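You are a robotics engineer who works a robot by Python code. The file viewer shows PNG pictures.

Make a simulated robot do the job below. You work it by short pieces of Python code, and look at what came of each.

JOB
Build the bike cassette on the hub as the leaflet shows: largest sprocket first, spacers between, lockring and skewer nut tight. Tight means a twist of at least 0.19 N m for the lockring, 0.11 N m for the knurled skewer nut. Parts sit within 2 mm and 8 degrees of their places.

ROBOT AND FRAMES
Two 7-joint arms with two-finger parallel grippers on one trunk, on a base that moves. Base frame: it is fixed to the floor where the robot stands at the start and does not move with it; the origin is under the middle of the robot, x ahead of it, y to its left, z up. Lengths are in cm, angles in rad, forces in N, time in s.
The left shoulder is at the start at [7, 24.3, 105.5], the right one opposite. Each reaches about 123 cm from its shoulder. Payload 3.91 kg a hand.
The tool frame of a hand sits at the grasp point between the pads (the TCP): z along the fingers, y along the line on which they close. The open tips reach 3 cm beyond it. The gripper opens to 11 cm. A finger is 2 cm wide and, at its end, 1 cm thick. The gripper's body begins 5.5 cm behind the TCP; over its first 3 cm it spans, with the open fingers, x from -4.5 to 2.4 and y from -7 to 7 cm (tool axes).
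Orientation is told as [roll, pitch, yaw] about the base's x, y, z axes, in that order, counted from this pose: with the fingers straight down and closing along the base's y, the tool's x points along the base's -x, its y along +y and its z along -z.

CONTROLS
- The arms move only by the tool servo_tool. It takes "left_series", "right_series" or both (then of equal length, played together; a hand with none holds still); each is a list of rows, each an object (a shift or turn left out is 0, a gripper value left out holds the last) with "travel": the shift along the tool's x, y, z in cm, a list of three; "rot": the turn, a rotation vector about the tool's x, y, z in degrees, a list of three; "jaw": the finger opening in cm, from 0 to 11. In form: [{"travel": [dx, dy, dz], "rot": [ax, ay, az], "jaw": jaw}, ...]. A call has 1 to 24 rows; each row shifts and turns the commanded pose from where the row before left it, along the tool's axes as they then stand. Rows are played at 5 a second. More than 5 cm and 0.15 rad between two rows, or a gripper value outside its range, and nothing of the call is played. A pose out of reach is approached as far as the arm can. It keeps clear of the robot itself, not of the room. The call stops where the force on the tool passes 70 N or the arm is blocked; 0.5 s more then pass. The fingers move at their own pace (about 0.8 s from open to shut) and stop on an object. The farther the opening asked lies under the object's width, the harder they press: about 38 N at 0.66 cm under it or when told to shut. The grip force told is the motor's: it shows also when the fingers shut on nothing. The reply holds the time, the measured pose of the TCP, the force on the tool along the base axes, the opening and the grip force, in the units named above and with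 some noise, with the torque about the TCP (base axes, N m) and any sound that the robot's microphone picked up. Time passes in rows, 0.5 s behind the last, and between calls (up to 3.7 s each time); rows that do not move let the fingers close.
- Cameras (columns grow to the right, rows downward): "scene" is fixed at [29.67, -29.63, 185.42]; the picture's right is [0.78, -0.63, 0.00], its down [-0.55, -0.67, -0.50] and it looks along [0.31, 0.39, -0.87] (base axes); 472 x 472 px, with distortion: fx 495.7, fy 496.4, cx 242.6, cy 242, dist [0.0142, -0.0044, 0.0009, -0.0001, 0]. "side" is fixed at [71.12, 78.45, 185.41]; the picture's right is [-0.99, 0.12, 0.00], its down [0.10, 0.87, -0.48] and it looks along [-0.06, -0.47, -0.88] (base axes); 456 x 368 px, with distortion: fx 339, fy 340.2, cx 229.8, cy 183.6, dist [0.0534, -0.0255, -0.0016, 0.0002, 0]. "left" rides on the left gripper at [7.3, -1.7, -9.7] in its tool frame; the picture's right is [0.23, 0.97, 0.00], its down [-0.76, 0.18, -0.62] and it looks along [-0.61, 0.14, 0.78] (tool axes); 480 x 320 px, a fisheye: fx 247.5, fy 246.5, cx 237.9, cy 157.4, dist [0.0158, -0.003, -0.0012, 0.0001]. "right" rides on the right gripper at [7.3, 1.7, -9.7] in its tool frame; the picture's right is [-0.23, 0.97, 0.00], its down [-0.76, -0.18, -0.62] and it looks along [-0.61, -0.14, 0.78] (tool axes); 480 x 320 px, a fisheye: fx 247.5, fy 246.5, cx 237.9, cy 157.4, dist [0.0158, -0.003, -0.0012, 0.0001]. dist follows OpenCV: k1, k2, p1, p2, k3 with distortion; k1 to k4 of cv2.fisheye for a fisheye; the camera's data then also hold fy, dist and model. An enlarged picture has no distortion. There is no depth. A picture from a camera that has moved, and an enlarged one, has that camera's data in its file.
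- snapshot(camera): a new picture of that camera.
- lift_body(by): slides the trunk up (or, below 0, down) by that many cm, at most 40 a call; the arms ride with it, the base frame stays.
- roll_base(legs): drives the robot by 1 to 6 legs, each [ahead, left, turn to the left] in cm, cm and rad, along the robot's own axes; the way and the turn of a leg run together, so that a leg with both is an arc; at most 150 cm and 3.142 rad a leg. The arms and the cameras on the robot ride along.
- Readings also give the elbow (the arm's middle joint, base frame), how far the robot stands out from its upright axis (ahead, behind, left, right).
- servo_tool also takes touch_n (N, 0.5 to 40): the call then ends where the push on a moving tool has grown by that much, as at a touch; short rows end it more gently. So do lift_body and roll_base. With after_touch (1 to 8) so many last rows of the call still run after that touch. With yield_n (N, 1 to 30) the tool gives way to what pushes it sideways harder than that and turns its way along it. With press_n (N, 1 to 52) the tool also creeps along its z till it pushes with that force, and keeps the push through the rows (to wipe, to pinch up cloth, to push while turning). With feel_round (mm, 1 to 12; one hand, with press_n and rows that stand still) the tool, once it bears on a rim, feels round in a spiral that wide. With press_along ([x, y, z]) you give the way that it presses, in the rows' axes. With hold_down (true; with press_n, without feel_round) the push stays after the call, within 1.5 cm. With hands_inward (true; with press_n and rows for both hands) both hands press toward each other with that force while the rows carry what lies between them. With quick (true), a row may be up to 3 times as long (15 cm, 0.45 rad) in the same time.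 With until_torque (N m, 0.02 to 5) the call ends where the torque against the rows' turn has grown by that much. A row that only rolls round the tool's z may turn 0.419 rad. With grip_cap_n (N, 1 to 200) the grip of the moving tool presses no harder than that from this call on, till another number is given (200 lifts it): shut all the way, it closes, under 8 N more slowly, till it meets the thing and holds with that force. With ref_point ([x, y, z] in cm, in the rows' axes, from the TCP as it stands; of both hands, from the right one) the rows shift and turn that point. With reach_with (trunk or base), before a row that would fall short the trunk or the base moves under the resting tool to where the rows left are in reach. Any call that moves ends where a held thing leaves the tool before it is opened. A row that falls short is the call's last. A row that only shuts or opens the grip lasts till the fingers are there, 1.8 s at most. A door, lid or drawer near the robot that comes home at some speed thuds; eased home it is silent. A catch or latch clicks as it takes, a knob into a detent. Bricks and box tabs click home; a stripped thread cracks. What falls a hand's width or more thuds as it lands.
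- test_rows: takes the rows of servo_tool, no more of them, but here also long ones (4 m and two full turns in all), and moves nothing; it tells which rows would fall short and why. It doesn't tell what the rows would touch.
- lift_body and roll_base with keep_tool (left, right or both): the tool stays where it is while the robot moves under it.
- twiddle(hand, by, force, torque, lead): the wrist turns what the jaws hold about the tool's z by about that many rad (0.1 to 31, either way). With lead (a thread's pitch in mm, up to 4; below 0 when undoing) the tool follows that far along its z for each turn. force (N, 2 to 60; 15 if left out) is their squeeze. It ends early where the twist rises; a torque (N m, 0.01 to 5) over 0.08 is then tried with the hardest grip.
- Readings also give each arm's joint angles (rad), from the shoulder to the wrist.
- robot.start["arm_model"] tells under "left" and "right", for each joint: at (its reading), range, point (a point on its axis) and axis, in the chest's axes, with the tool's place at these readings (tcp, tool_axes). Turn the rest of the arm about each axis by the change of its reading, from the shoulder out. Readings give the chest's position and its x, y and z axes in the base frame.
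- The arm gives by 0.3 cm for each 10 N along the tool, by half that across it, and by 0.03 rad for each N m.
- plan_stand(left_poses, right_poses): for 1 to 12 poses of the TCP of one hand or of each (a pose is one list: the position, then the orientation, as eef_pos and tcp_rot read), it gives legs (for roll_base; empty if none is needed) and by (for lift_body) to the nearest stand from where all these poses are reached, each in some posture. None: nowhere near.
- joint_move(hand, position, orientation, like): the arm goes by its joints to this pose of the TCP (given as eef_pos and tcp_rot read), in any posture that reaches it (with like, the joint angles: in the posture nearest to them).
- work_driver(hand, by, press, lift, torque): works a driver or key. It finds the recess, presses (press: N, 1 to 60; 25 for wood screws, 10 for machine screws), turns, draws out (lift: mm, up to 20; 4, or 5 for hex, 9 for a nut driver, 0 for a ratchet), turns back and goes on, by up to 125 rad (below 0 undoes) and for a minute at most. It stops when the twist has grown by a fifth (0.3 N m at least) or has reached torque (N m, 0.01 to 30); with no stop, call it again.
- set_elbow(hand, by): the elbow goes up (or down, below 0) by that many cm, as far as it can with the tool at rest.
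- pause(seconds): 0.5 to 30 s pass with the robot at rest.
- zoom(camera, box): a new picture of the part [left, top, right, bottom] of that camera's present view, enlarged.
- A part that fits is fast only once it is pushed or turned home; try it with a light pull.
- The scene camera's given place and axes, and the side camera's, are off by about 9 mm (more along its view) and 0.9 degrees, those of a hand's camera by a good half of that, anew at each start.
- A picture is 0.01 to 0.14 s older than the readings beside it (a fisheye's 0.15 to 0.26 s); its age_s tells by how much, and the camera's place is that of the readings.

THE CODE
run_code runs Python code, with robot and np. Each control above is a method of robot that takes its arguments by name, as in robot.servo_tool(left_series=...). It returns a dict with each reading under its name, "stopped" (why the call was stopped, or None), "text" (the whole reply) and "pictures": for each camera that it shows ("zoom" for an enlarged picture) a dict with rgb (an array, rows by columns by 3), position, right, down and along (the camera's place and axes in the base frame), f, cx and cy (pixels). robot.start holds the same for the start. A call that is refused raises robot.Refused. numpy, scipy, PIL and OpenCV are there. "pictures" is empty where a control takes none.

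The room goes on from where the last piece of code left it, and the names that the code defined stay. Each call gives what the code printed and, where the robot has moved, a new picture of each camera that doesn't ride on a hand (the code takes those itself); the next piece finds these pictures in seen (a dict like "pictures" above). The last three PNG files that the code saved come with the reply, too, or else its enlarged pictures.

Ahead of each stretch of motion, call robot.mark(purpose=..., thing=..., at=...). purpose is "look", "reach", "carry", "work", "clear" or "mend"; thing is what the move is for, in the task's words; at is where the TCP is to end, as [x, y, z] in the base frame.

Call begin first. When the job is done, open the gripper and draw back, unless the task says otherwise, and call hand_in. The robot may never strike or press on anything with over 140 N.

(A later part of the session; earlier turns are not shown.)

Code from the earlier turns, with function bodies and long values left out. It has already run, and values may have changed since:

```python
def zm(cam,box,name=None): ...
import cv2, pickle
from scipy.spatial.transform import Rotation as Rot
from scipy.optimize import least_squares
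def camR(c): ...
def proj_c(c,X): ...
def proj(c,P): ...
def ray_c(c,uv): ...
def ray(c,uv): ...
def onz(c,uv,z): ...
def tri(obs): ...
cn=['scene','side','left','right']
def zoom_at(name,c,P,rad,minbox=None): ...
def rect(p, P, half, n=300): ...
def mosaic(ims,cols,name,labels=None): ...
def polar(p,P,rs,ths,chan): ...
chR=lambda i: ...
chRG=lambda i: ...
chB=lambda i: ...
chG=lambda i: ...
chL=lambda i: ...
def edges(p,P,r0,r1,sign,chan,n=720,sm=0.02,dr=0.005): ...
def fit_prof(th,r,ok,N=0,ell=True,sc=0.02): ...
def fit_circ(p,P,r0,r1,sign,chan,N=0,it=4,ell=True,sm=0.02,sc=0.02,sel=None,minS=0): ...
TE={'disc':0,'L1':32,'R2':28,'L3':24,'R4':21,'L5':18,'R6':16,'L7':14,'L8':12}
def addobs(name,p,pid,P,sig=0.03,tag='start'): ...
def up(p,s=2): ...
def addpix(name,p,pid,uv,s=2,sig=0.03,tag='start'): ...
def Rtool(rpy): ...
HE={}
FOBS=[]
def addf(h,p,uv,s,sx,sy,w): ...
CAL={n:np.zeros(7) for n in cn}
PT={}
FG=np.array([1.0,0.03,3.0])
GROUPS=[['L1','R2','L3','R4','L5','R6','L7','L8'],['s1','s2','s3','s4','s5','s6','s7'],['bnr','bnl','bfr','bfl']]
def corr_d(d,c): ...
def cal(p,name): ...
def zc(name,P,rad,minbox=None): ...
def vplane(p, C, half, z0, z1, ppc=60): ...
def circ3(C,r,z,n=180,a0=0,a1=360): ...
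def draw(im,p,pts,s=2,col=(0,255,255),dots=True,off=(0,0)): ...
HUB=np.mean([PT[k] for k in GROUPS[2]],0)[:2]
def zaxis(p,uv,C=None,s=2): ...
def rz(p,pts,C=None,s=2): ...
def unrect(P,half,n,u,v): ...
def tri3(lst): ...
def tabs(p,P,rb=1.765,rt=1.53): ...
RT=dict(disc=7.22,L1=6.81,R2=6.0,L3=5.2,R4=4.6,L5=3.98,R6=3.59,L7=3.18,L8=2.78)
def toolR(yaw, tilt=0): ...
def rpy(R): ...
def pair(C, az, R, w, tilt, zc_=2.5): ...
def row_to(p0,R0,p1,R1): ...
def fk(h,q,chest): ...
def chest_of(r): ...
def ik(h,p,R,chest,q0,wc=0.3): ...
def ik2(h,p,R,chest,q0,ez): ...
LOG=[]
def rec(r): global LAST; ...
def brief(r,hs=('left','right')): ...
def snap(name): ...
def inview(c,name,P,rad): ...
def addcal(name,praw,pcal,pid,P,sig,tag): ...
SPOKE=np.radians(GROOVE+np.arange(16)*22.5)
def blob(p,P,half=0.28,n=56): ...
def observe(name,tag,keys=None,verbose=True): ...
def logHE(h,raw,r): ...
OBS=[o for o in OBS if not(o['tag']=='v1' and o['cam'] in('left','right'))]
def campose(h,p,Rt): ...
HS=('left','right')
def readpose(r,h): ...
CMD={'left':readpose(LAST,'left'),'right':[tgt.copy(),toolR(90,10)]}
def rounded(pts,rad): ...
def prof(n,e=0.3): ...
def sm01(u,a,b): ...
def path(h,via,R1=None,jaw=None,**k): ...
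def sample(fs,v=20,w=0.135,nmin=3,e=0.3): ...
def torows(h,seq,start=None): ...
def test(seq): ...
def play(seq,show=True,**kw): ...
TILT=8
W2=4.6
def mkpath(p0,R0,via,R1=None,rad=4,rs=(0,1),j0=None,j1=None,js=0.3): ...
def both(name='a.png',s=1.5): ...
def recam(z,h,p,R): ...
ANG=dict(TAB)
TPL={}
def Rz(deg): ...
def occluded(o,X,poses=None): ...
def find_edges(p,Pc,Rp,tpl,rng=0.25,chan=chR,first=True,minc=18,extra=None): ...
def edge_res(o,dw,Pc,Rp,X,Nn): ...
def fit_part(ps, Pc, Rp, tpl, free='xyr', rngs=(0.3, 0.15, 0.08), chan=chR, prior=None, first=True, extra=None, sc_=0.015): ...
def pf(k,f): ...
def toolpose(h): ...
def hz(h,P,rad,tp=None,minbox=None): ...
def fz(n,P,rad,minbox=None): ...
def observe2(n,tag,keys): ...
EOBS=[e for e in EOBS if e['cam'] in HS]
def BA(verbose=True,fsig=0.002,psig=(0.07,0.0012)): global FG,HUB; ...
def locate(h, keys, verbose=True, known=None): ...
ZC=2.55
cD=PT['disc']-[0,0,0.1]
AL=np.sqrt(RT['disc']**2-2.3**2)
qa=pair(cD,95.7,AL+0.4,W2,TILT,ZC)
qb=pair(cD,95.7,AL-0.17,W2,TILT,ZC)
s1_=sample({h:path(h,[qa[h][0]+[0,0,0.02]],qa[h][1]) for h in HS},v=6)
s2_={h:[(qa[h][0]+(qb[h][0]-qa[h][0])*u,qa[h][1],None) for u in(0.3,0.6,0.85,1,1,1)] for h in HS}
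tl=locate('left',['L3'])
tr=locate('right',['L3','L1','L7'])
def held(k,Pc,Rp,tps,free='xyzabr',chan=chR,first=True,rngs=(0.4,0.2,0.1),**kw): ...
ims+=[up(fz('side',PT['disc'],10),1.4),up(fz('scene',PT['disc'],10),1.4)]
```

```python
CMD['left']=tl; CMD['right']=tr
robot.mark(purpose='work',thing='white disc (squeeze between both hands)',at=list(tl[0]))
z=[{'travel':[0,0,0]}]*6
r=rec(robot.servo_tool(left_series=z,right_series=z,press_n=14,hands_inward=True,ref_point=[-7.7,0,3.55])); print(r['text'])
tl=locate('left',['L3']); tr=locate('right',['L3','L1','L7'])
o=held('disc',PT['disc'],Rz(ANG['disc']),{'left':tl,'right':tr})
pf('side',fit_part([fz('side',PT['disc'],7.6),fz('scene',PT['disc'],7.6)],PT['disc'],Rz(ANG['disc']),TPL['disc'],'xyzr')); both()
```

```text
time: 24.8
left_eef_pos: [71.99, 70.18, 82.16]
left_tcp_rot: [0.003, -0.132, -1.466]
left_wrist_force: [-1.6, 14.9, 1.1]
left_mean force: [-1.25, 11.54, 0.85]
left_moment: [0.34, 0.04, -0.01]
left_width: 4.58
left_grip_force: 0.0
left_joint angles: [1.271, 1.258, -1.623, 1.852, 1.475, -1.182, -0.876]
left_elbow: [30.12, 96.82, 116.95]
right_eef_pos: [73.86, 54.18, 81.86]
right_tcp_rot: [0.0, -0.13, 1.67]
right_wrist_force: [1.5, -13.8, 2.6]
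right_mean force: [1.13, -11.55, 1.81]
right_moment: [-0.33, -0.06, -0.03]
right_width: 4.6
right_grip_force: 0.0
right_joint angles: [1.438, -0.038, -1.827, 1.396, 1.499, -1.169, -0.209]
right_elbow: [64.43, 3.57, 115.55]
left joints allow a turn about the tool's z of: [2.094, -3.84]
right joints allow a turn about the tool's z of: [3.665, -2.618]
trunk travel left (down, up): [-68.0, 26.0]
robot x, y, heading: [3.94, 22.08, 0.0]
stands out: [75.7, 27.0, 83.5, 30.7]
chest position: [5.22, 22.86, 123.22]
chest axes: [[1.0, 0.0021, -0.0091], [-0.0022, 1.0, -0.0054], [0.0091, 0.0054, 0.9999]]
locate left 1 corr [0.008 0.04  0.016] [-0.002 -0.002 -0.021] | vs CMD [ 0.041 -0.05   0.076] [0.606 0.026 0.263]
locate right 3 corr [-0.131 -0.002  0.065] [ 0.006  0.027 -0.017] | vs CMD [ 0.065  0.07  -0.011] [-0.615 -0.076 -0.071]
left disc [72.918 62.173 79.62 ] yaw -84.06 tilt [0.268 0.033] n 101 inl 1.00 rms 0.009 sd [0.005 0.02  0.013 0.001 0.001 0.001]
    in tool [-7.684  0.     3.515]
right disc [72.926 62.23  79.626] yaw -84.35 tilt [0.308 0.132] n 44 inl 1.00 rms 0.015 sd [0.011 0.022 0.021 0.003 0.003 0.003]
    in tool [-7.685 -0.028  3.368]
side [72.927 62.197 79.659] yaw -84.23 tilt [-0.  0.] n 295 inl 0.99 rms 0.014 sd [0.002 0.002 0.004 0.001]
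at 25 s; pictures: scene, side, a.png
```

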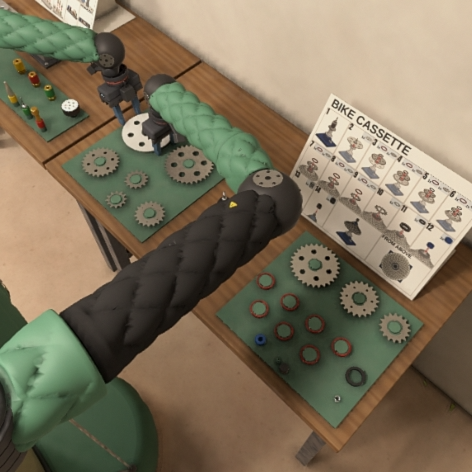

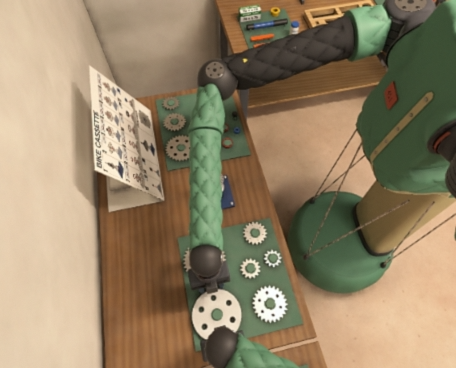

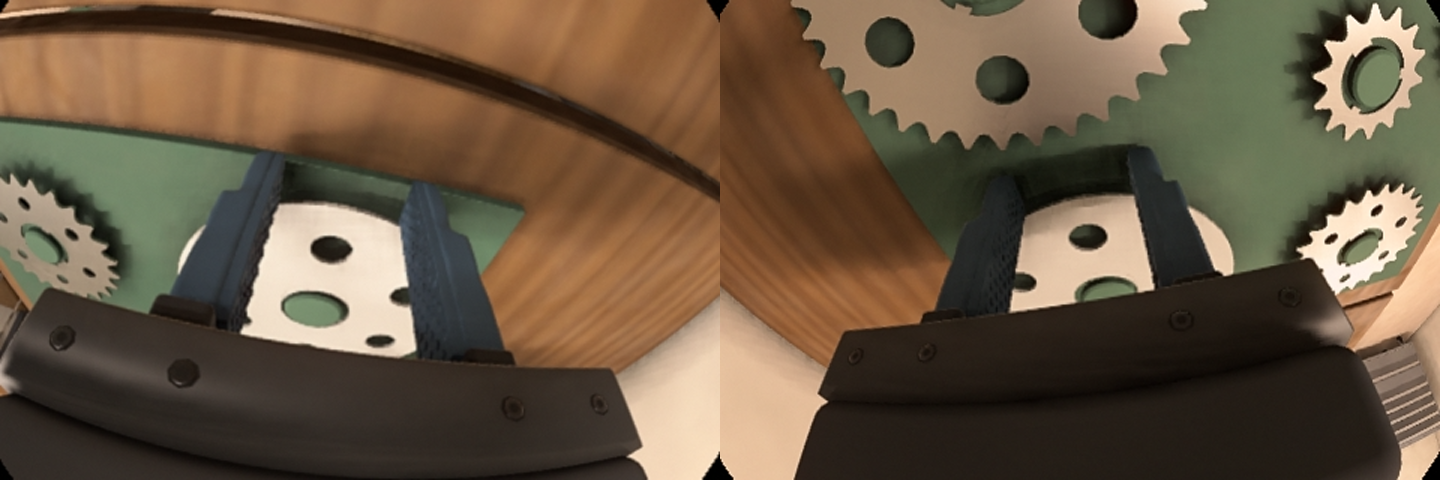

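```python
CMD['left']=[tl[0],qb['left'][1]]; CMD['right']=[tr[0],qb['right'][1]]
def carry2(C0,via,dyaw=0,rad=5,rs=(0,1),v=14,tiltv=None,**kw):
    # rigid motion of both hands with the part whose middle is C0
    C0=np.array(C0,float); Q1=Rz(dyaw)
    if tiltv is not None: Q1=Rot.from_rotvec(np.radians([tiltv[0],tiltv[1],0])).as_matrix()@Q1
    g=mkpath(C0,np.eye(3),via,Q1,rad=rad,rs=rs)
    def mk(h):
        p,R=CMD[h]
        def f(u): c,Q,_=g(u); return c+Q@(p-C0),Q@R,None
        return f
    return sample({h:mk(h) for h in HS},v=v,**kw)
C=np.array([72.92,62.2,79.64])
seq=carry2(C,[C+[0,0,5]],v=6)
for h in HS: seq[h]+=[seq[h][-1]]*2
robot.mark(purpose='carry',thing='white disc',at=list(seq['left'][-1][0]))
r=play(seq,press_n=14,hands_inward=True,ref_point=[-7.7,0,3.5])
tl=locate('left',['L3']); tr=locate('right',['L3','L1','L7'])
o=held('disc',C+[0,0,5],Rz(ANG['disc']),{'left':tl,'right':tr})
pf('fixed',fit_part([fz('side',C+[0,0,5],7.6),fz('scene',C+[0,0,5],7.6)],o['left']['P'],Rz(ANG['disc']),TPL['disc'],'xyzabr')); both()
```

```text
t 26.6 stopped: None
  left [72.04, 70.13, 86.97] [  0.17  -7.56 -84.  ] F [-1.4, 13.8, 0.1] M [0.35, 0.03, -0.03] w 4.58 g 0.1 elb [28.8, 97.3, 118.24]
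  right [73.68, 54.14, 86.74] [ 0.   -7.45 95.68] F [0.9, -12.6, -1.0] M [-0.34, -0.04, -0.04] w 4.61 g 0.0 elb [64.84, 3.2, 117.6]
  * left_mean force [-1.65, 13.84, 0.02]
  * right_mean force [1.76, -13.38, -0.15]
  * left joints allow a turn about the tool's z of [2.094, -3.84]
  * right joints allow a turn about the tool's z of [3.142, -2.618]
  err left [-0.026 -0.077 -0.127] [ 0.452 -0.125  0.328] n 8
  err right [-0.02  -0.07  -0.226] [-0.549 -0.055 -0.016] n 8
locate left 1 corr [-0.029  0.063 -0.014] [ 0.038  0.011 -0.007] | vs CMD [-0.007  0.044 -0.153] [ 0.498 -0.136  0.275]
locate right 3 corr [0.025 0.045 0.041] [0.018 0.001 0.009] | vs CMD [-0.005  0.031 -0.116] [-0.565 -0.06   0.043]
left disc [72.909 62.215 84.489] yaw -84.16 tilt [0.065 0.024] n 98 inl 0.94 rms 0.009 sd [0.005 0.023 0.015 0.002 0.001 0.002]
    in tool [-7.69   0.     3.491]
right disc [72.892 62.271 84.753] yaw -83.85 tilt [3.927 1.789] n 33 inl 0.85 rms 0.018 sd [0.021 0.047 0.029 0.007 0.006 0.006]
    in tool [-7.731 -0.004  3.123]
fixed [72.918 62.225 84.426] yaw -84.22 tilt [ 0.927 -0.332] n 283 inl 0.96 rms 0.013 sd [0.002 0.002 0.004 0.001 0.001 0.001]
at 27 s; pictures: scene, side, a.png
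```

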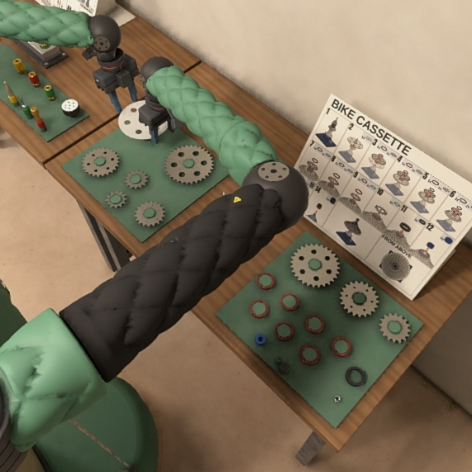

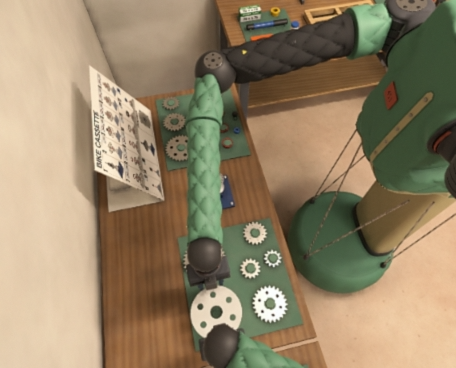

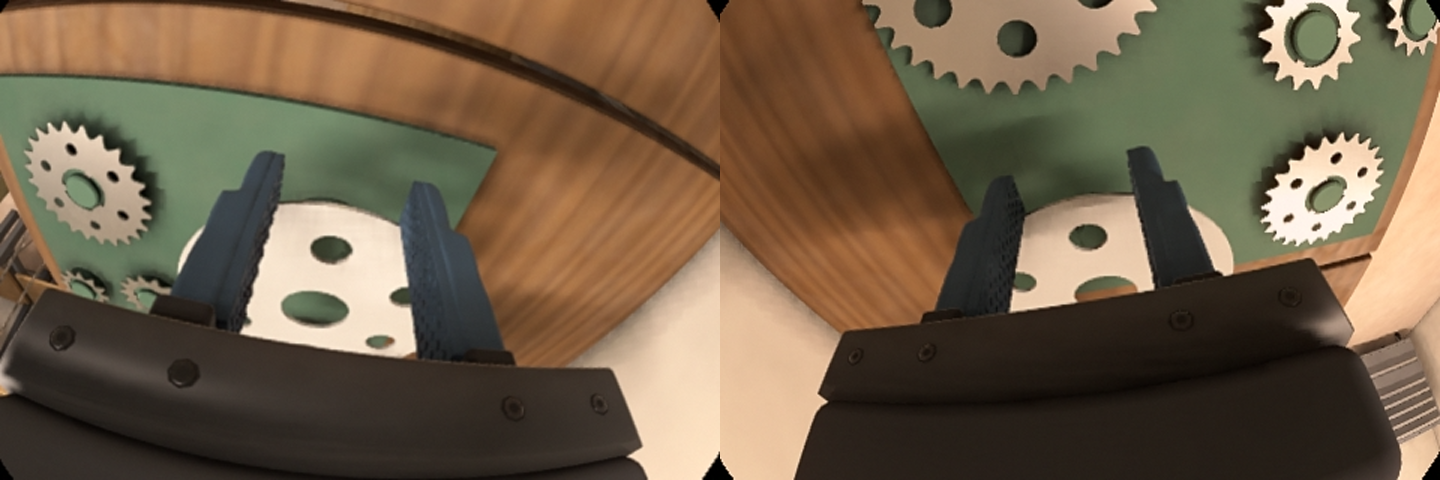

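```python
CMD['left'][0]=tl[0]; CMD['right'][0]=tr[0]
C=np.array([72.91,62.22,84.48])
seq=carry2(C,[[72.5,57,101.5],[*HUB,101.5],[*HUB,95.3]],rad=[14,3.5],v=14)
print(len(seq['left']),test(seq)); 
for a,b in zip(seq['left'],seq['right']): print((a[0]+b[0])/2-[0,0,2.4],end=' ')
robot.mark(purpose='carry',thing='white disc',at=list(seq['left'][-1][0]))
r=play(seq,press_n=14,hands_inward=True,ref_point=[-7.7,0,3.5]); both()
```

```text
27 every row is in reach
[72.875 62.218 84.587] [72.865 62.093 84.996] [72.845 61.835 85.836] [72.813 61.433 87.146] [72.767 60.861 88.899] [72.699 60.047 90.998] [72.596 58.883 93.268] [72.455 57.348 95.508] [72.27  55.416 97.459] [72.052 53.194 99.068] [ 71.805  50.714 100.234] [ 71.539  48.083 101.001] [ 71.262  45.375 101.421] [ 70.98   42.635 101.517] [ 70.696  39.892 101.517] [ 70.413  37.15  101.517] [ 70.129  34.408 101.517] [ 69.846  31.665 101.517] [ 69.563  28.923 101.517] [ 69.283  26.215 101.517] [ 69.022  23.692 101.31 ] [68.852 22.045 99.885] [68.815 21.692 98.088] [68.815 21.689 96.718] [68.815 21.689 95.839] [68.815 21.689 95.411] [68.815 21.689 95.317] t 33.0 stopped: None
  left [68.46, 24.97, 97.9] [  0.06  -8.77 -84.17] F [0.1, 6.5, 1.1] M [-0.49, -0.06, 0.03] w 4.59 g 0.1 elb [54.89, 76.25, 113.95]
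  right [69.35, 18.05, 97.91] [ 0.   -8.88 95.86] F [-0.5, -6.8, -0.4] M [0.42, 0.0, 0.01] w 4.61 g 0.1 elb [55.23, -32.99, 120.57]
  * left joints allow a turn about the tool's z of [2.793, -2.443]
  * right joints allow a turn about the tool's z of [2.443, -2.618]
  err left [ 0.463 -4.724  0.136] [-0.757 -0.133  0.141] n 27
  err right [-0.283  4.366  0.24 ] [0.876 0.089 0.156] n 27
at 33 s; pictures: scene, side, a.png
```

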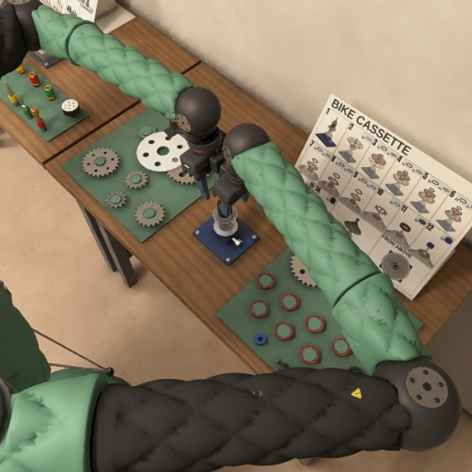

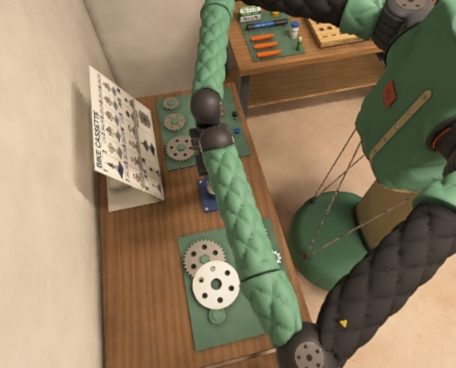

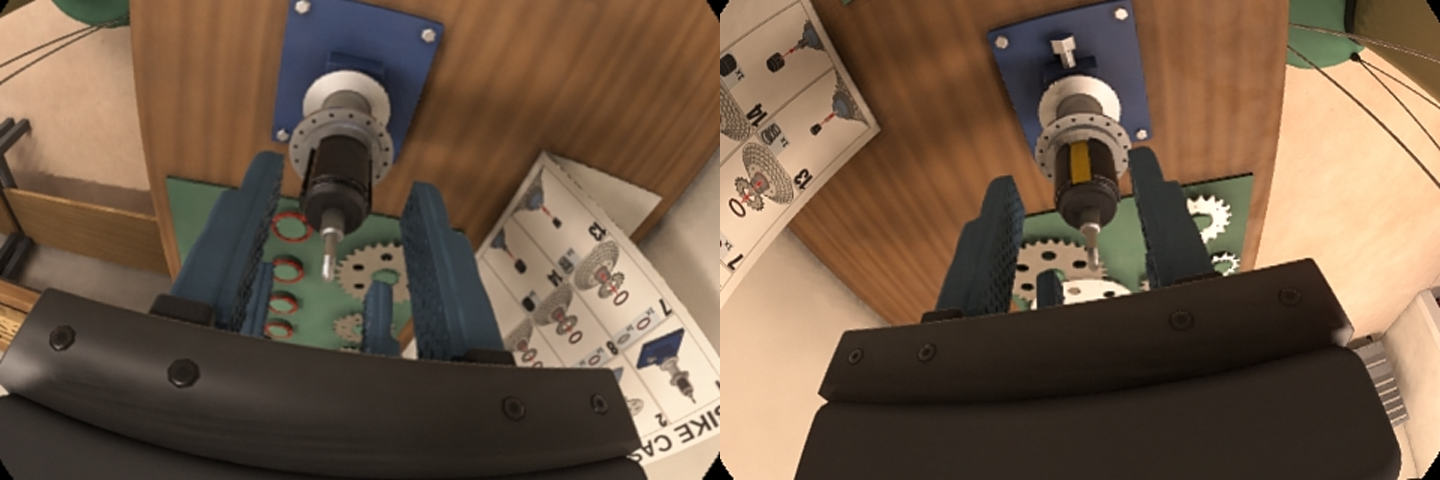

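```python
print(LOG[-2]['text']); print(); print(LOG[-1]['text'])
P=np.array([72.5,52,80.])
mosaic([up(fz('side',P,14),1.5),up(fz('scene',P,14),1.5)],2,'a.png')
```

```text
time: 29.9
left_eef_pos: [70.21, 49.58, 104.1]
left_tcp_rot: [0.005, -0.142, -1.469]
left_wrist_force: [-0.3, -0.3, 0.7]
left_moment: [0.01, -0.03, -0.04]
left_width: 4.59
left_grip_force: 0.0
left_joint angles: [1.436, 1.08, -1.403, 2.107, 1.592, -1.513, -0.452]
left_elbow: [39.59, 92.4, 120.0]
right_eef_pos: [71.8, 35.44, 103.9]
right_tcp_rot: [0.0, -0.145, 1.673]
right_wrist_force: [0.5, 0.0, 0.1]
right_moment: [0.0, -0.03, -0.03]
right_width: 4.61
right_grip_force: 0.0
right_joint angles: [1.613, 0.349, -1.614, 1.841, 1.618, -1.388, -0.182]
right_elbow: [63.38, -17.22, 125.41]
left joints allow a turn about the tool's z of: [2.443, -3.491]
right joints allow a turn about the tool's z of: [3.142, -2.793]
trunk travel left (down, up): [-68.0, 26.0]
robot x, y, heading: [3.94, 22.08, 0.002]
stands out: [73.7, 27.0, 79.0, 46.1]
chest position: [5.24, 22.36, 123.3]
chest axes: [[0.9999, 0.0027, -0.0099], [-0.0028, 1.0, -0.0017], [0.0099, 0.0017, 0.9999]]
heard: thud

time: 33.0
left_eef_pos: [68.46, 24.97, 97.9]
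left_tcp_rot: [0.001, -0.153, -1.469]
left_wrist_force: [0.1, 6.5, 1.1]
left_moment: [-0.49, -0.06, 0.03]
left_width: 4.59
left_grip_force: 0.1
left_joint angles: [1.354, 0.653, -1.443, 2.077, 1.415, -1.494, -0.065]
left_elbow: [54.89, 76.25, 113.95]
right_eef_pos: [69.35, 18.05, 97.91]
right_tcp_rot: [0.0, -0.155, 1.673]
right_wrist_force: [-0.5, -6.8, -0.4]
right_moment: [0.42, 0.0, 0.01]
right_width: 4.61
right_grip_force: 0.1
right_joint angles: [1.51, 0.679, -1.621, 2.056, 1.522, -1.365, -0.295]
right_elbow: [55.23, -32.99, 120.57]
left joints allow a turn about the tool's z of: [2.793, -2.443]
right joints allow a turn about the tool's z of: [2.443, -2.618]
trunk travel left (down, up): [-68.0, 26.0]
robot x, y, heading: [3.94, 22.08, 0.0]
stands out: [71.2, 27.0, 62.4, 63.3]
chest position: [5.2, 22.26, 123.25]
chest axes: [[0.9999, 0.0021, -0.01], [-0.0021, 1.0, 0.0001], [0.01, 0.0, 1.0]]
at 33 s; pictures: a.png
```

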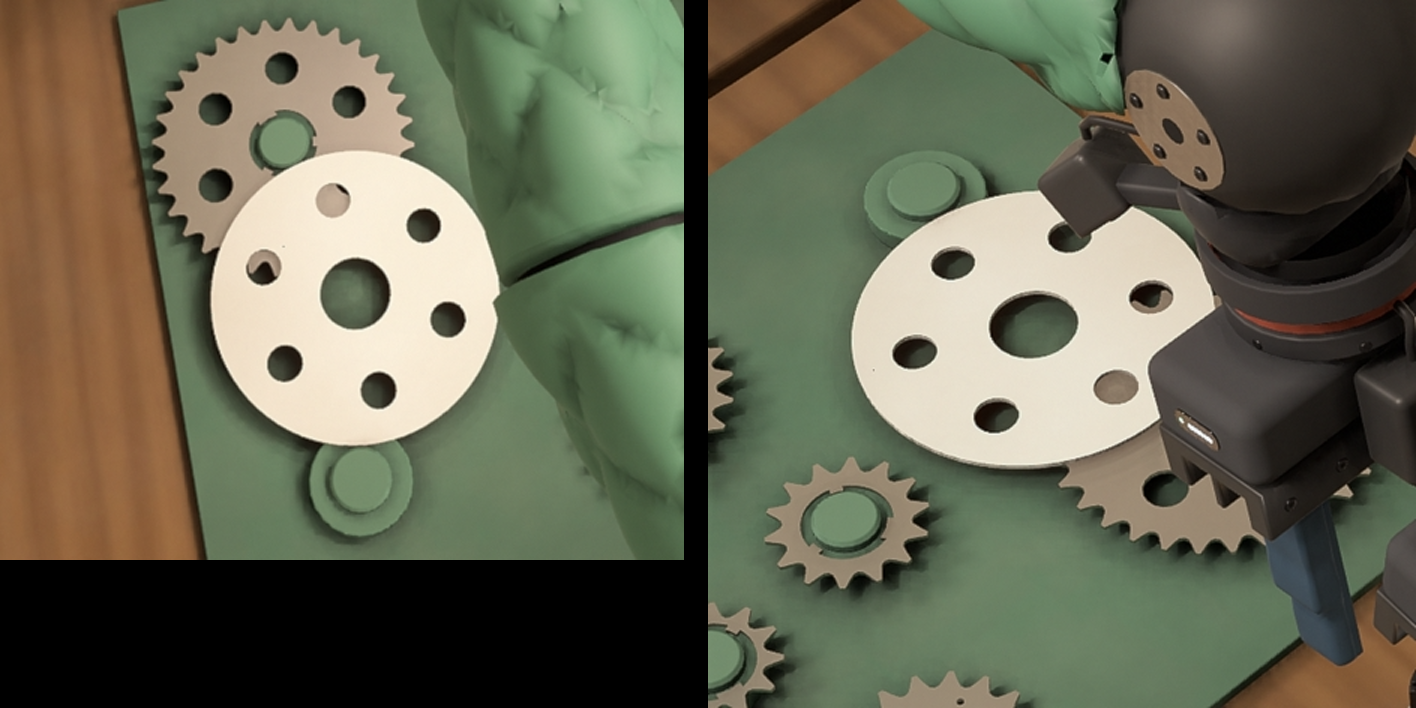

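```python
ps=[fz('side',P,14),fz('scene',P,14)]
c0,e=tri([(ps[0],(355/1.5,292/1.5)),(ps[1],((1033-708)/1.5,322/1.5))]); print(c0,e)
h0=onz(ps[0],(448/1.5,318/1.5),c0[2])[0]; a0=np.degrees(np.arctan2(*(h0-c0)[1::-1])); print(a0)
ps=[fz('side',c0,7.8),fz('scene',c0,7.8)]
fD=fit_part(ps,c0,Rz(a0),TPL['disc'],'xyzabr',rngs=(0.6,0.4,0.2,0.1)); pf('disc',fD)
def under(fd,R):
    def ex(o,X):
        n=fd['R'][:,2]; d=X-o; t=((fd['P']-o)@n)/(d@n); return np.linalg.norm(o+d*t[:,None]-fd['P'],axis=1)>R
    return ex
for k in('L1','L7','L5','L8','L3'):
    f=fit_part([fz(n,PT[k],RT[k]+.5) for n in('side','scene')],PT[k],Rz(ANG[k]),TPL[k],'xyr',rngs=(0.4,0.2,0.1),extra=under(fD,7.5)); pf(k,f); print('   moved',f['P']-PT[k],f['yaw']-ANG[k])
    if k=='L1': fL1=f
tl=locate('left',['R2','s1','s2']) ; tr=locate('right',['L5'])
for a in range(0,360,30): print(a,fD['P']+fD['R']@Rz(a-fD['yaw'])@[7.22,0,0])
```

```text
[72.137 53.518 79.904] [0.01120482138508268, 0.011204821385097118]
157.37357743487357
disc [72.145 53.53  79.779] yaw 157.44 tilt [-1.189 -0.269] n 543 inl 0.96 rms 0.012 sd [0.001 0.001 0.002 0.    0.001 0.001]
L1 [75.036 45.385 79.619] yaw -64.22 tilt [-0.  0.] n 213 inl 1.00 rms 0.012 sd [0.002 0.003 0.   ]
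   moved [ 0.005 -0.016  0.   ] 0.09831354909807999
L7 [60.988 50.03  79.621] yaw -49.23 tilt [-0.  0.] n 111 inl 1.00 rms 0.007 sd [0.002 0.002 0.001]
   moved [ 0.001 -0.006  0.   ] 0.08257239741924849
L5 [57.603 38.63  79.621] yaw -109.27 tilt [-0.  0.] n 137 inl 0.99 rms 0.008 sd [0.002 0.002 0.001]
   moved [ 0.005 -0.008  0.   ] 0.055319114717846674
L8 [53.369 47.78  79.618] yaw -94.25 tilt [-0.  0.] n 140 inl 0.99 rms 0.011 sd [0.002 0.002 0.001]
   moved [-0.006  0.016  0.   ] 0.07420495129119331
L3 [56.85  61.19  79.622] yaw -54.26 tilt [-0.  0.] n 161 inl 1.00 rms 0.010 sd [0.002 0.002 0.001]
   moved [ 0.001 -0.015  0.   ] 0.05198440639294688
locate left 3 corr [-0.019  0.085 -0.103] [ 0.206 -0.131 -0.084] | vs CMD [ 0.518 -4.649  0.134] [-0.556 -0.346  0.007]
locate right 1 corr [-0.016 -0.066 -0.077] [-0.037 -0.011  0.011] | vs CMD [-0.331  4.253  0.135] [0.808 0.073 0.17 ]
0 [79.365 53.53  79.813]
30 [78.399 57.139 79.734]
60 [75.756 59.781 79.667]
90 [72.147 60.749 79.63 ]
120 [68.536 59.782 79.633]
150 [65.893 57.14  79.675]
180 [64.926 53.531 79.745]
210 [65.892 49.921 79.825]
240 [68.535 47.279 79.892]
270 [72.144 46.312 79.929]
300 [75.754 47.279 79.926]
330 [78.398 49.921 79.884]
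at 33 s; pictures: 446_zoom.png, 448_zoom.png, 451_zoom.png
```

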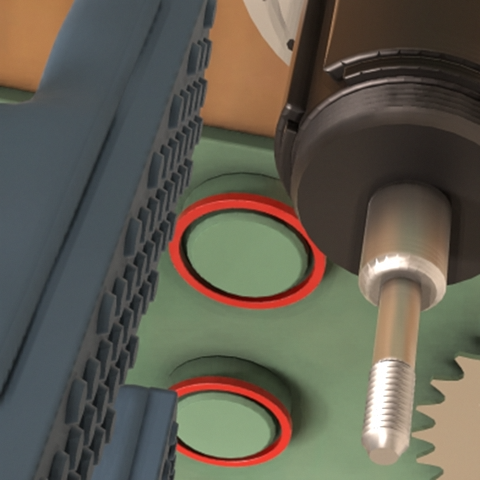

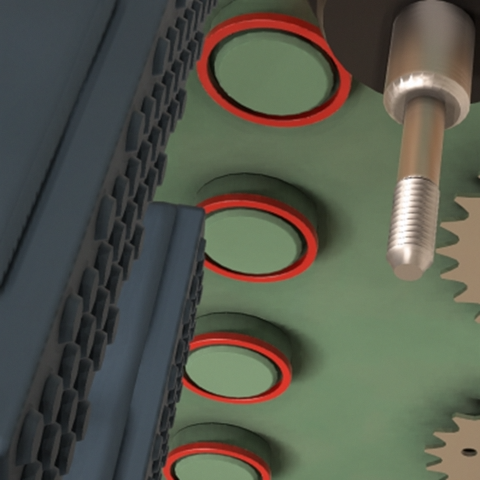

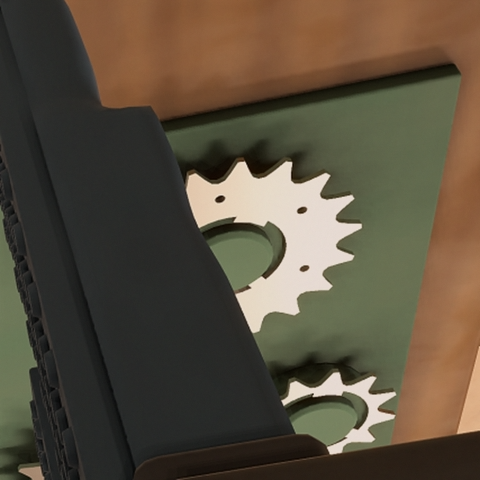

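```python
HV={}
for h in HS:
    tp=toolpose(h)
    HV[h]=dict(tp=tp,fl=hz(h,[*HUB,89.5],3.3,tp),top=hz(h,[*HUB,93.6],2.0,tp),tip=hz(h,[*HUB,95.8],1.5,tp),base=hz(h,[*HUB,79.3],8,tp))
mosaic([np.clip(255*(up(HV[h][k],1.4)/255.)**0.6,0,255).astype(np.uint8) for h in HS for k in('fl','top')],2,'a.png')
for n in('scene','side'): HV[n]=fz(n,[*HUB,92],3)
```

```text
at 33 s; pictures: a.png
```

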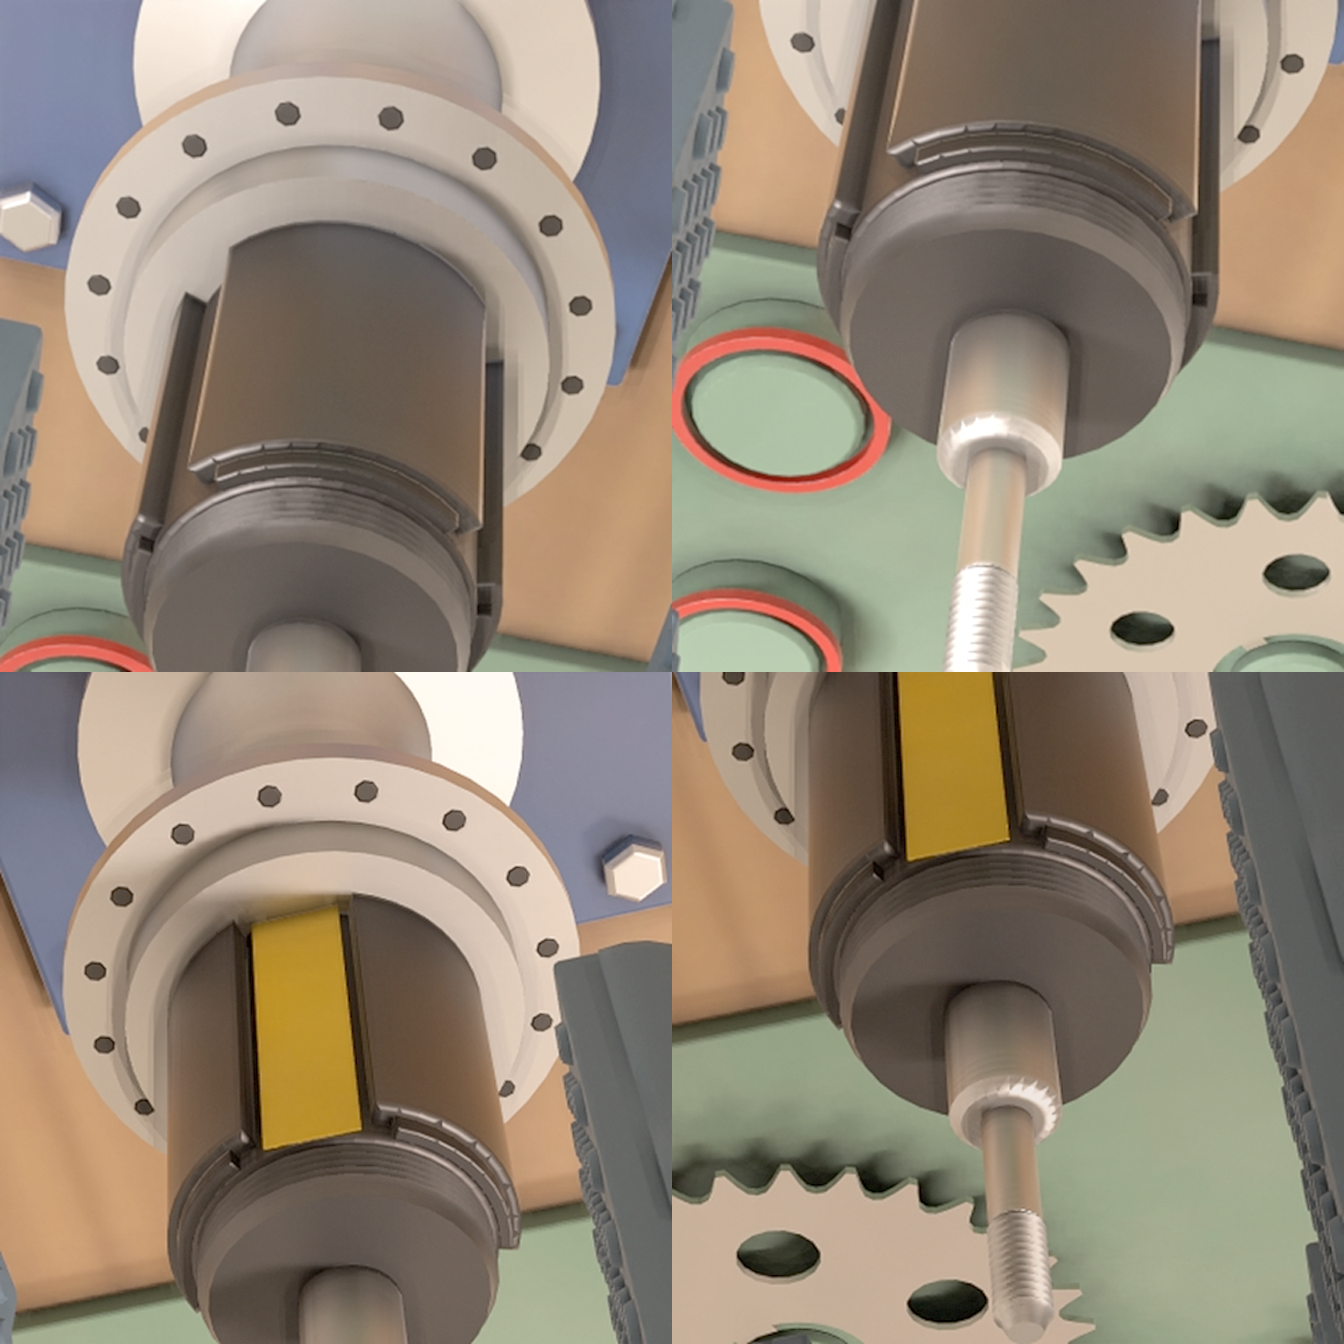

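```python
def shifted(p,tp,tp2):
    Q=tp2[1]@tp[1].T; q=dict(p); q['position']=tp2[0]+Q@(p['position']-tp[0]); q['right'],q['down'],q['along']=camR(p)@Q.T; return q
FL=np.array([*HUB,PT['flange'][2]])
for h in HS:
    p=HV[h]['fl']; tp=HV[h]['tp']; Qs=[];uv=[]
    for a in SPOKE:
        Q=FL+2.55*np.array([np.cos(a),np.sin(a),0]); b=blob(p,Q,0.34,68)
        if b is not None and np.linalg.norm(b-Q)<0.25: Qs.append(Q); uv.append(proj(p,b)[0])
    Qs=np.array(Qs); uv=np.array(uv)
    def mk(x): return [tp[0]+x[:3],Rot.from_rotvec(x[3:]).as_matrix()@tp[1]]
    def f(x): return np.r_[((onz(shifted(p,tp,mk(x)),uv,FL[2])-Qs)[:,:2]/0.008).ravel(),x/([.08]*3+[.0012]*3)]
    s=least_squares(f,np.zeros(6),loss='soft_l1'); print(h,len(Qs),s.x[:3],np.degrees(s.x[3:]),np.abs(s.fun[:-6]).max()*.008)
    HV[h]['tp2']=mk(s.x)
    for k in('fl','top','tip','base'): HV[h][k+'2']=shifted(HV[h][k],tp,mk(s.x))
L=HV['left']['fl2']; Lt=HV['left']['top2']; Rr=HV['right']['fl2']; Rt_=HV['right']['top2']
print('shoulder edge',rz(L,[(126,330),(150,260),(230,198),(340,179),(450,212),(525,290),(549,360)],s=1.4))
print('spline foot',rz(L,[(232,248),(280,228),(340,224),(420,246),(483,295)],s=1.4))
print('spline top',rz(L,[(191,462),(260,440),(320,441),(400,466),(479,522)],s=1.4))
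o=lambda l,dx,dy:[(a-dx,b-dy) for a,b in l]
print('top face L',rz(Lt,o([(850,345),(880,272),(950,235),(1020,229),(1100,255),(1160,315),(1170,360)],672,0),s=1.4))
print('top face far L',rz(Lt,o([(850,345),(880,410),(930,443),(1080,455),(1140,420),(1170,360),(1020,229)],672,0),s=1.4))
print('top face R',rz(Rt_,o([(849,1020),(870,955),(930,915),(1000,903),(1080,915),(1135,965),(1100,1085),(900,1092)],672,672),s=1.4))
ims=[]
for h in HS:
    im=vplane(HV[h]['top2'],HUB,2.2,90,97.6,120); im2=vplane(HV[h]['tip2'],HUB,2.2,90,97.6,120); im=np.where(im2.sum(2,keepdims=True)>0,im2,im)
    im=np.ascontiguousarray(np.clip(255*(im/255.)**0.6,0,255).astype(np.uint8))
    for z in np.arange(90,97.6,0.5):
        y=int((97.6-z)*120); cv2.line(im,(0,y),(25,y),(255,255,0),1); cv2.putText(im,str(z),(26,y+4),0,0.45,(255,255,0),1)
    for u in(-1.72,-1.5,-.5,-.25,0,.25,.5,1.5,1.72): cv2.line(im,(int((2.2+u)*120),0),(int((2.2+u)*120),912),(0,255,255),1)
    ims.append(im)
mosaic(ims,2,'a.png')
```

```text
left 8 [-0.019  0.109 -0.003] [ 0.022 -0.02  -0.037] 0.0054953040567191636
right 1 [-0.04  -0.032 -0.027] [-0.005  0.005  0.001] 0.0003547072003584617
shoulder edge (array([ 2.186, 89.184]), array([-0.011,  0.011, -0.003,  0.004,  0.004, -0.023,  0.017]))
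spline foot (array([ 1.832, 89.392]), array([-0.02 ,  0.004,  0.003,  0.001,  0.012]))
spline top (array([ 1.789, 92.692]), array([ 0.018,  0.028,  0.004, -0.042, -0.008]))
top face L (array([ 1.336, 93.476]), array([ 0.   , -0.015, -0.006,  0.014, -0.001, -0.001,  0.008]))
top face far L (array([ 1.351, 93.49 ]), array([-0.017,  0.013,  0.004,  0.007, -0.012, -0.007,  0.011]))
top face R (array([ 1.378, 93.442]), array([-0.018,  0.015,  0.007, -0.018,  0.014, -0.004,  0.041, -0.036]))
at 33 s; pictures: a.png
```

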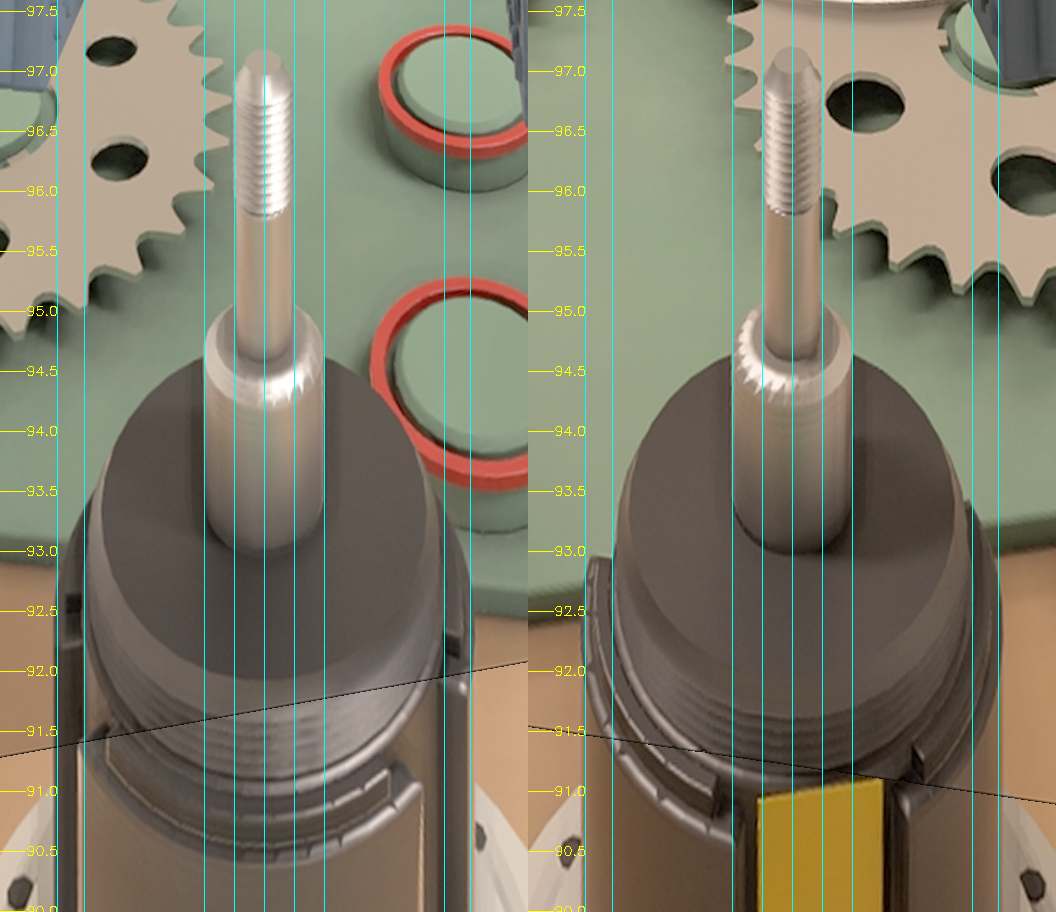

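```python
for i in (5,6,7):
    r=LOG[i]
    for h in HS:
        p,R,_=fk(h,r[h+'_joint angles'],chest_of(r)); q,Q=readpose(r,h); print(i,h,q-p,np.degrees(Rot.from_matrix(Q@R.T).as_rotvec()),r[h+'_wrist_force'])
ax=np.array([np.cos(np.radians(95.7)),np.sin(np.radians(95.7)),0])
CMD['left'][0]=HV['left']['tp2'][0]-0.1*ax; CMD['right'][0]=HV['right']['tp2'][0]+0.1*ax
def pairpath(via,az0,az1,al0,al1,zc_,rad=5,rs=(0,1),als=(0,0.2),jaw=None,v=18,tilt=None):
    tilt=tilt or TILT
    C0=np.mean([CMD[h][0]+CMD[h][1]@[-1,0,zc_] for h in HS],0)
    g=mkpath(C0,np.eye(3),via,rad=rad,j1=jaw); q0=pair(C0,az0,al0,0,tilt,zc_)
    def mk(h):
        dp=CMD[h][0]-q0[h][0]; dr=Rot.from_matrix(CMD[h][1]@q0[h][1].T).as_rotvec()
        def f(u):
            c,_,j=g(u); q=pair(c,az0+(az1-az0)*sm01(u,*rs),al0+(al1-al0)*sm01(u,*als),0,tilt,zc_)[h]; k=1-sm01(u,0,0.6)
            return q[0]+dp*k,Rot.from_rotvec(dr*k).as_matrix()@q[1],j
        return f
    return sample({h:mk(h) for h in HS},v=v)
W3=5.6; AL=np.sqrt(RT['disc']**2-(W3/2)**2); AZ=17.4; ZC=2.3
cD=fD['P']-[0,0,0.1]
seq=pairpath([[*HUB,104],[71.5,46,101],cD+[0,0,9],cD+[0,0,3.5]],95.7,AZ,2.1,AL+0.35,ZC,rad=[4,10,3],rs=(0.12,0.85),als=(0,0.16),jaw=W3)
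print(len(seq['left']),test(seq))
for a,b in zip(seq['left'],seq['right']): print(a[0],b[0])
```

```text
5 left [ 0.223 -0.099 -0.575] [0.004 0.549 0.037] [-0.7, 2.3, -0.3]
5 right [ 0.464 -0.052 -0.503] [-0.094  0.36  -0.085] [-0.4, -1.7, 0.9]
6 left [ 0.325  0.036 -0.54 ] [-0.108  0.431  0.035] [-1.6, 14.9, 1.1]
6 right [ 0.485  0.11  -0.692] [0.008 0.414 0.144] [1.5, -13.8, 2.6]
7 left [ 0.388 -0.036 -0.54 ] [-0.083  0.438  0.043] [-1.4, 13.8, 0.1]
7 right [ 0.384 -0.078 -0.7  ] [0.086 0.441 0.042] [0.9, -12.6, -1.0]
24 every row is in reach
[68.521 25.008 98.113] [69.271 18.036 97.97 ]
[68.498 25.219 98.633] [69.288 17.844 98.492]
[68.436 25.8   99.69 ] [69.337 17.3   99.552]
[ 68.315  26.957 101.314] [ 69.439  16.199 101.181]
[ 68.157  28.715 103.441] [ 69.597  14.753 103.317]
[ 68.529  31.517 105.417] [ 69.504  14.817 105.306]
[ 69.475  34.225 105.668] [ 69.138  17.516 105.572]
[ 70.596  36.954 105.315] [ 68.625  20.375 105.236]
[ 71.826  39.577 104.962] [ 68.005  23.341 104.9  ]
[ 73.113  42.067 104.61 ] [ 67.327  26.439 104.563]
[ 74.405  44.411 104.235] [ 66.643  29.677 104.205]
[ 75.644  46.587 103.677] [ 65.999  33.021 103.659]
[ 76.777  48.572 102.815] [ 65.433  36.398 102.808]
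[ 77.764  50.336 101.58 ] [ 64.97   39.698 101.58 ]
[78.573 51.824 99.924] [64.616 42.767 99.924]
[79.188 52.957 97.834] [64.356 45.418 97.834]
[79.625 53.798 95.445] [64.181 47.605 95.445]
[79.939 54.71  93.077] [64.114 49.572 93.077]
[80.05  55.616 90.744] [64.172 50.64  90.744]
[80.081 55.986 88.638] [64.204 51.01  88.638]
[80.084 56.018 87.013] [64.207 51.042 87.013]
[80.084 56.018 85.954] [64.207 51.042 85.954]
[80.084 56.018 85.433] [64.207 51.042 85.433]
[80.084 56.018 85.318] [64.207 51.042 85.318]
at 33 s; pictures: scene, side
```

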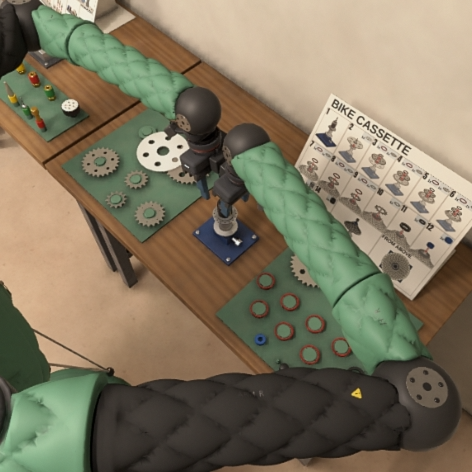

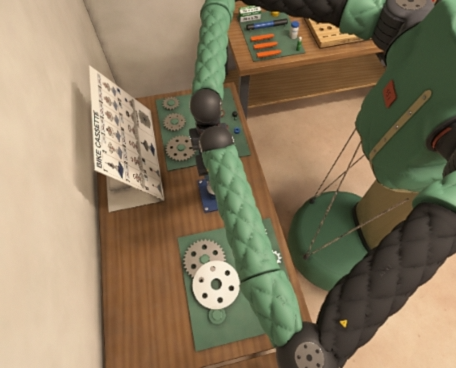

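```python
seq=pairpath([[*HUB,101.5],[71.5,44,99],cD+[0,0,9],cD+[0,0,3.5]],95.7,AZ,2.1,AL+0.35,ZC,rad=[3,10,3],rs=(0.12,0.85),als=(0,0.13),jaw=W3)
robot.mark(purpose='mend',thing='white disc (fell on the mat)',at=list(seq['left'][-1][0]))
r=play(seq); both()
PT['disc_old']=PT['disc'].copy(); PT['disc']=fD['P'].copy(); KN={'disc':(fD['P'],fD['R'])}
tl=locate('left',['disc','L3'],known=KN); tr=locate('right',['disc','L7','L3'],known=KN)
o=held('disc',fD['P'],fD['R'],{'left':tl,'right':tr})
```

```text
t 38.2 stopped: None
  left [80.1, 55.99, 85.11] [   0.23   -8.31 -162.49] F [0.0, 0.0, -0.9] M [0.0, -0.04, 0.01] w 5.6 g 0.1 elb [44.11, 88.35, 113.04]
  right [63.97, 51.06, 85.23] [-0.11 -8.25 17.59] F [-0.7, -0.1, 0.5] M [0.01, 0.03, 0.01] w 5.63 g 0.1 elb [64.35, 0.69, 112.96]
  * left joints allow a turn about the tool's z of [0.873, -5.061]
  * right joints allow a turn about the tool's z of [2.094, -4.363]
  err left [ 0.016 -0.028 -0.208] [-0.309  0.226  0.142] n 24
  err right [-0.237  0.018 -0.088] [-0.033 -0.273  0.174] n 24
locate left 1 corr [-0.041  0.116  0.02 ] [-0.034 -0.023 -0.025] | vs CMD [ 0.011  0.018 -0.141] [-0.295  0.174  0.038]
locate right 3 corr [0.004 0.134 0.021] [0.031 0.035 0.05 ] | vs CMD [-0.212  0.245 -0.015] [-0.023 -0.146  0.231]
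left disc [72.129 53.521 79.764] yaw 157.41 tilt [-1.121 -0.192] n 168 inl 0.98 rms 0.009 sd [0.015 0.007 0.014 0.001 0.001 0.001]
    in tool [-7.49  -0.009  6.557]
right disc [72.18  53.53  79.752] yaw 157.65 tilt [-1.071 -0.268] n 113 inl 0.99 rms 0.011 sd [0.023 0.005 0.019 0.002 0.002 0.002]
    in tool [-7.609 -0.335  6.695]
at 38 s; pictures: scene, side, a.png
```

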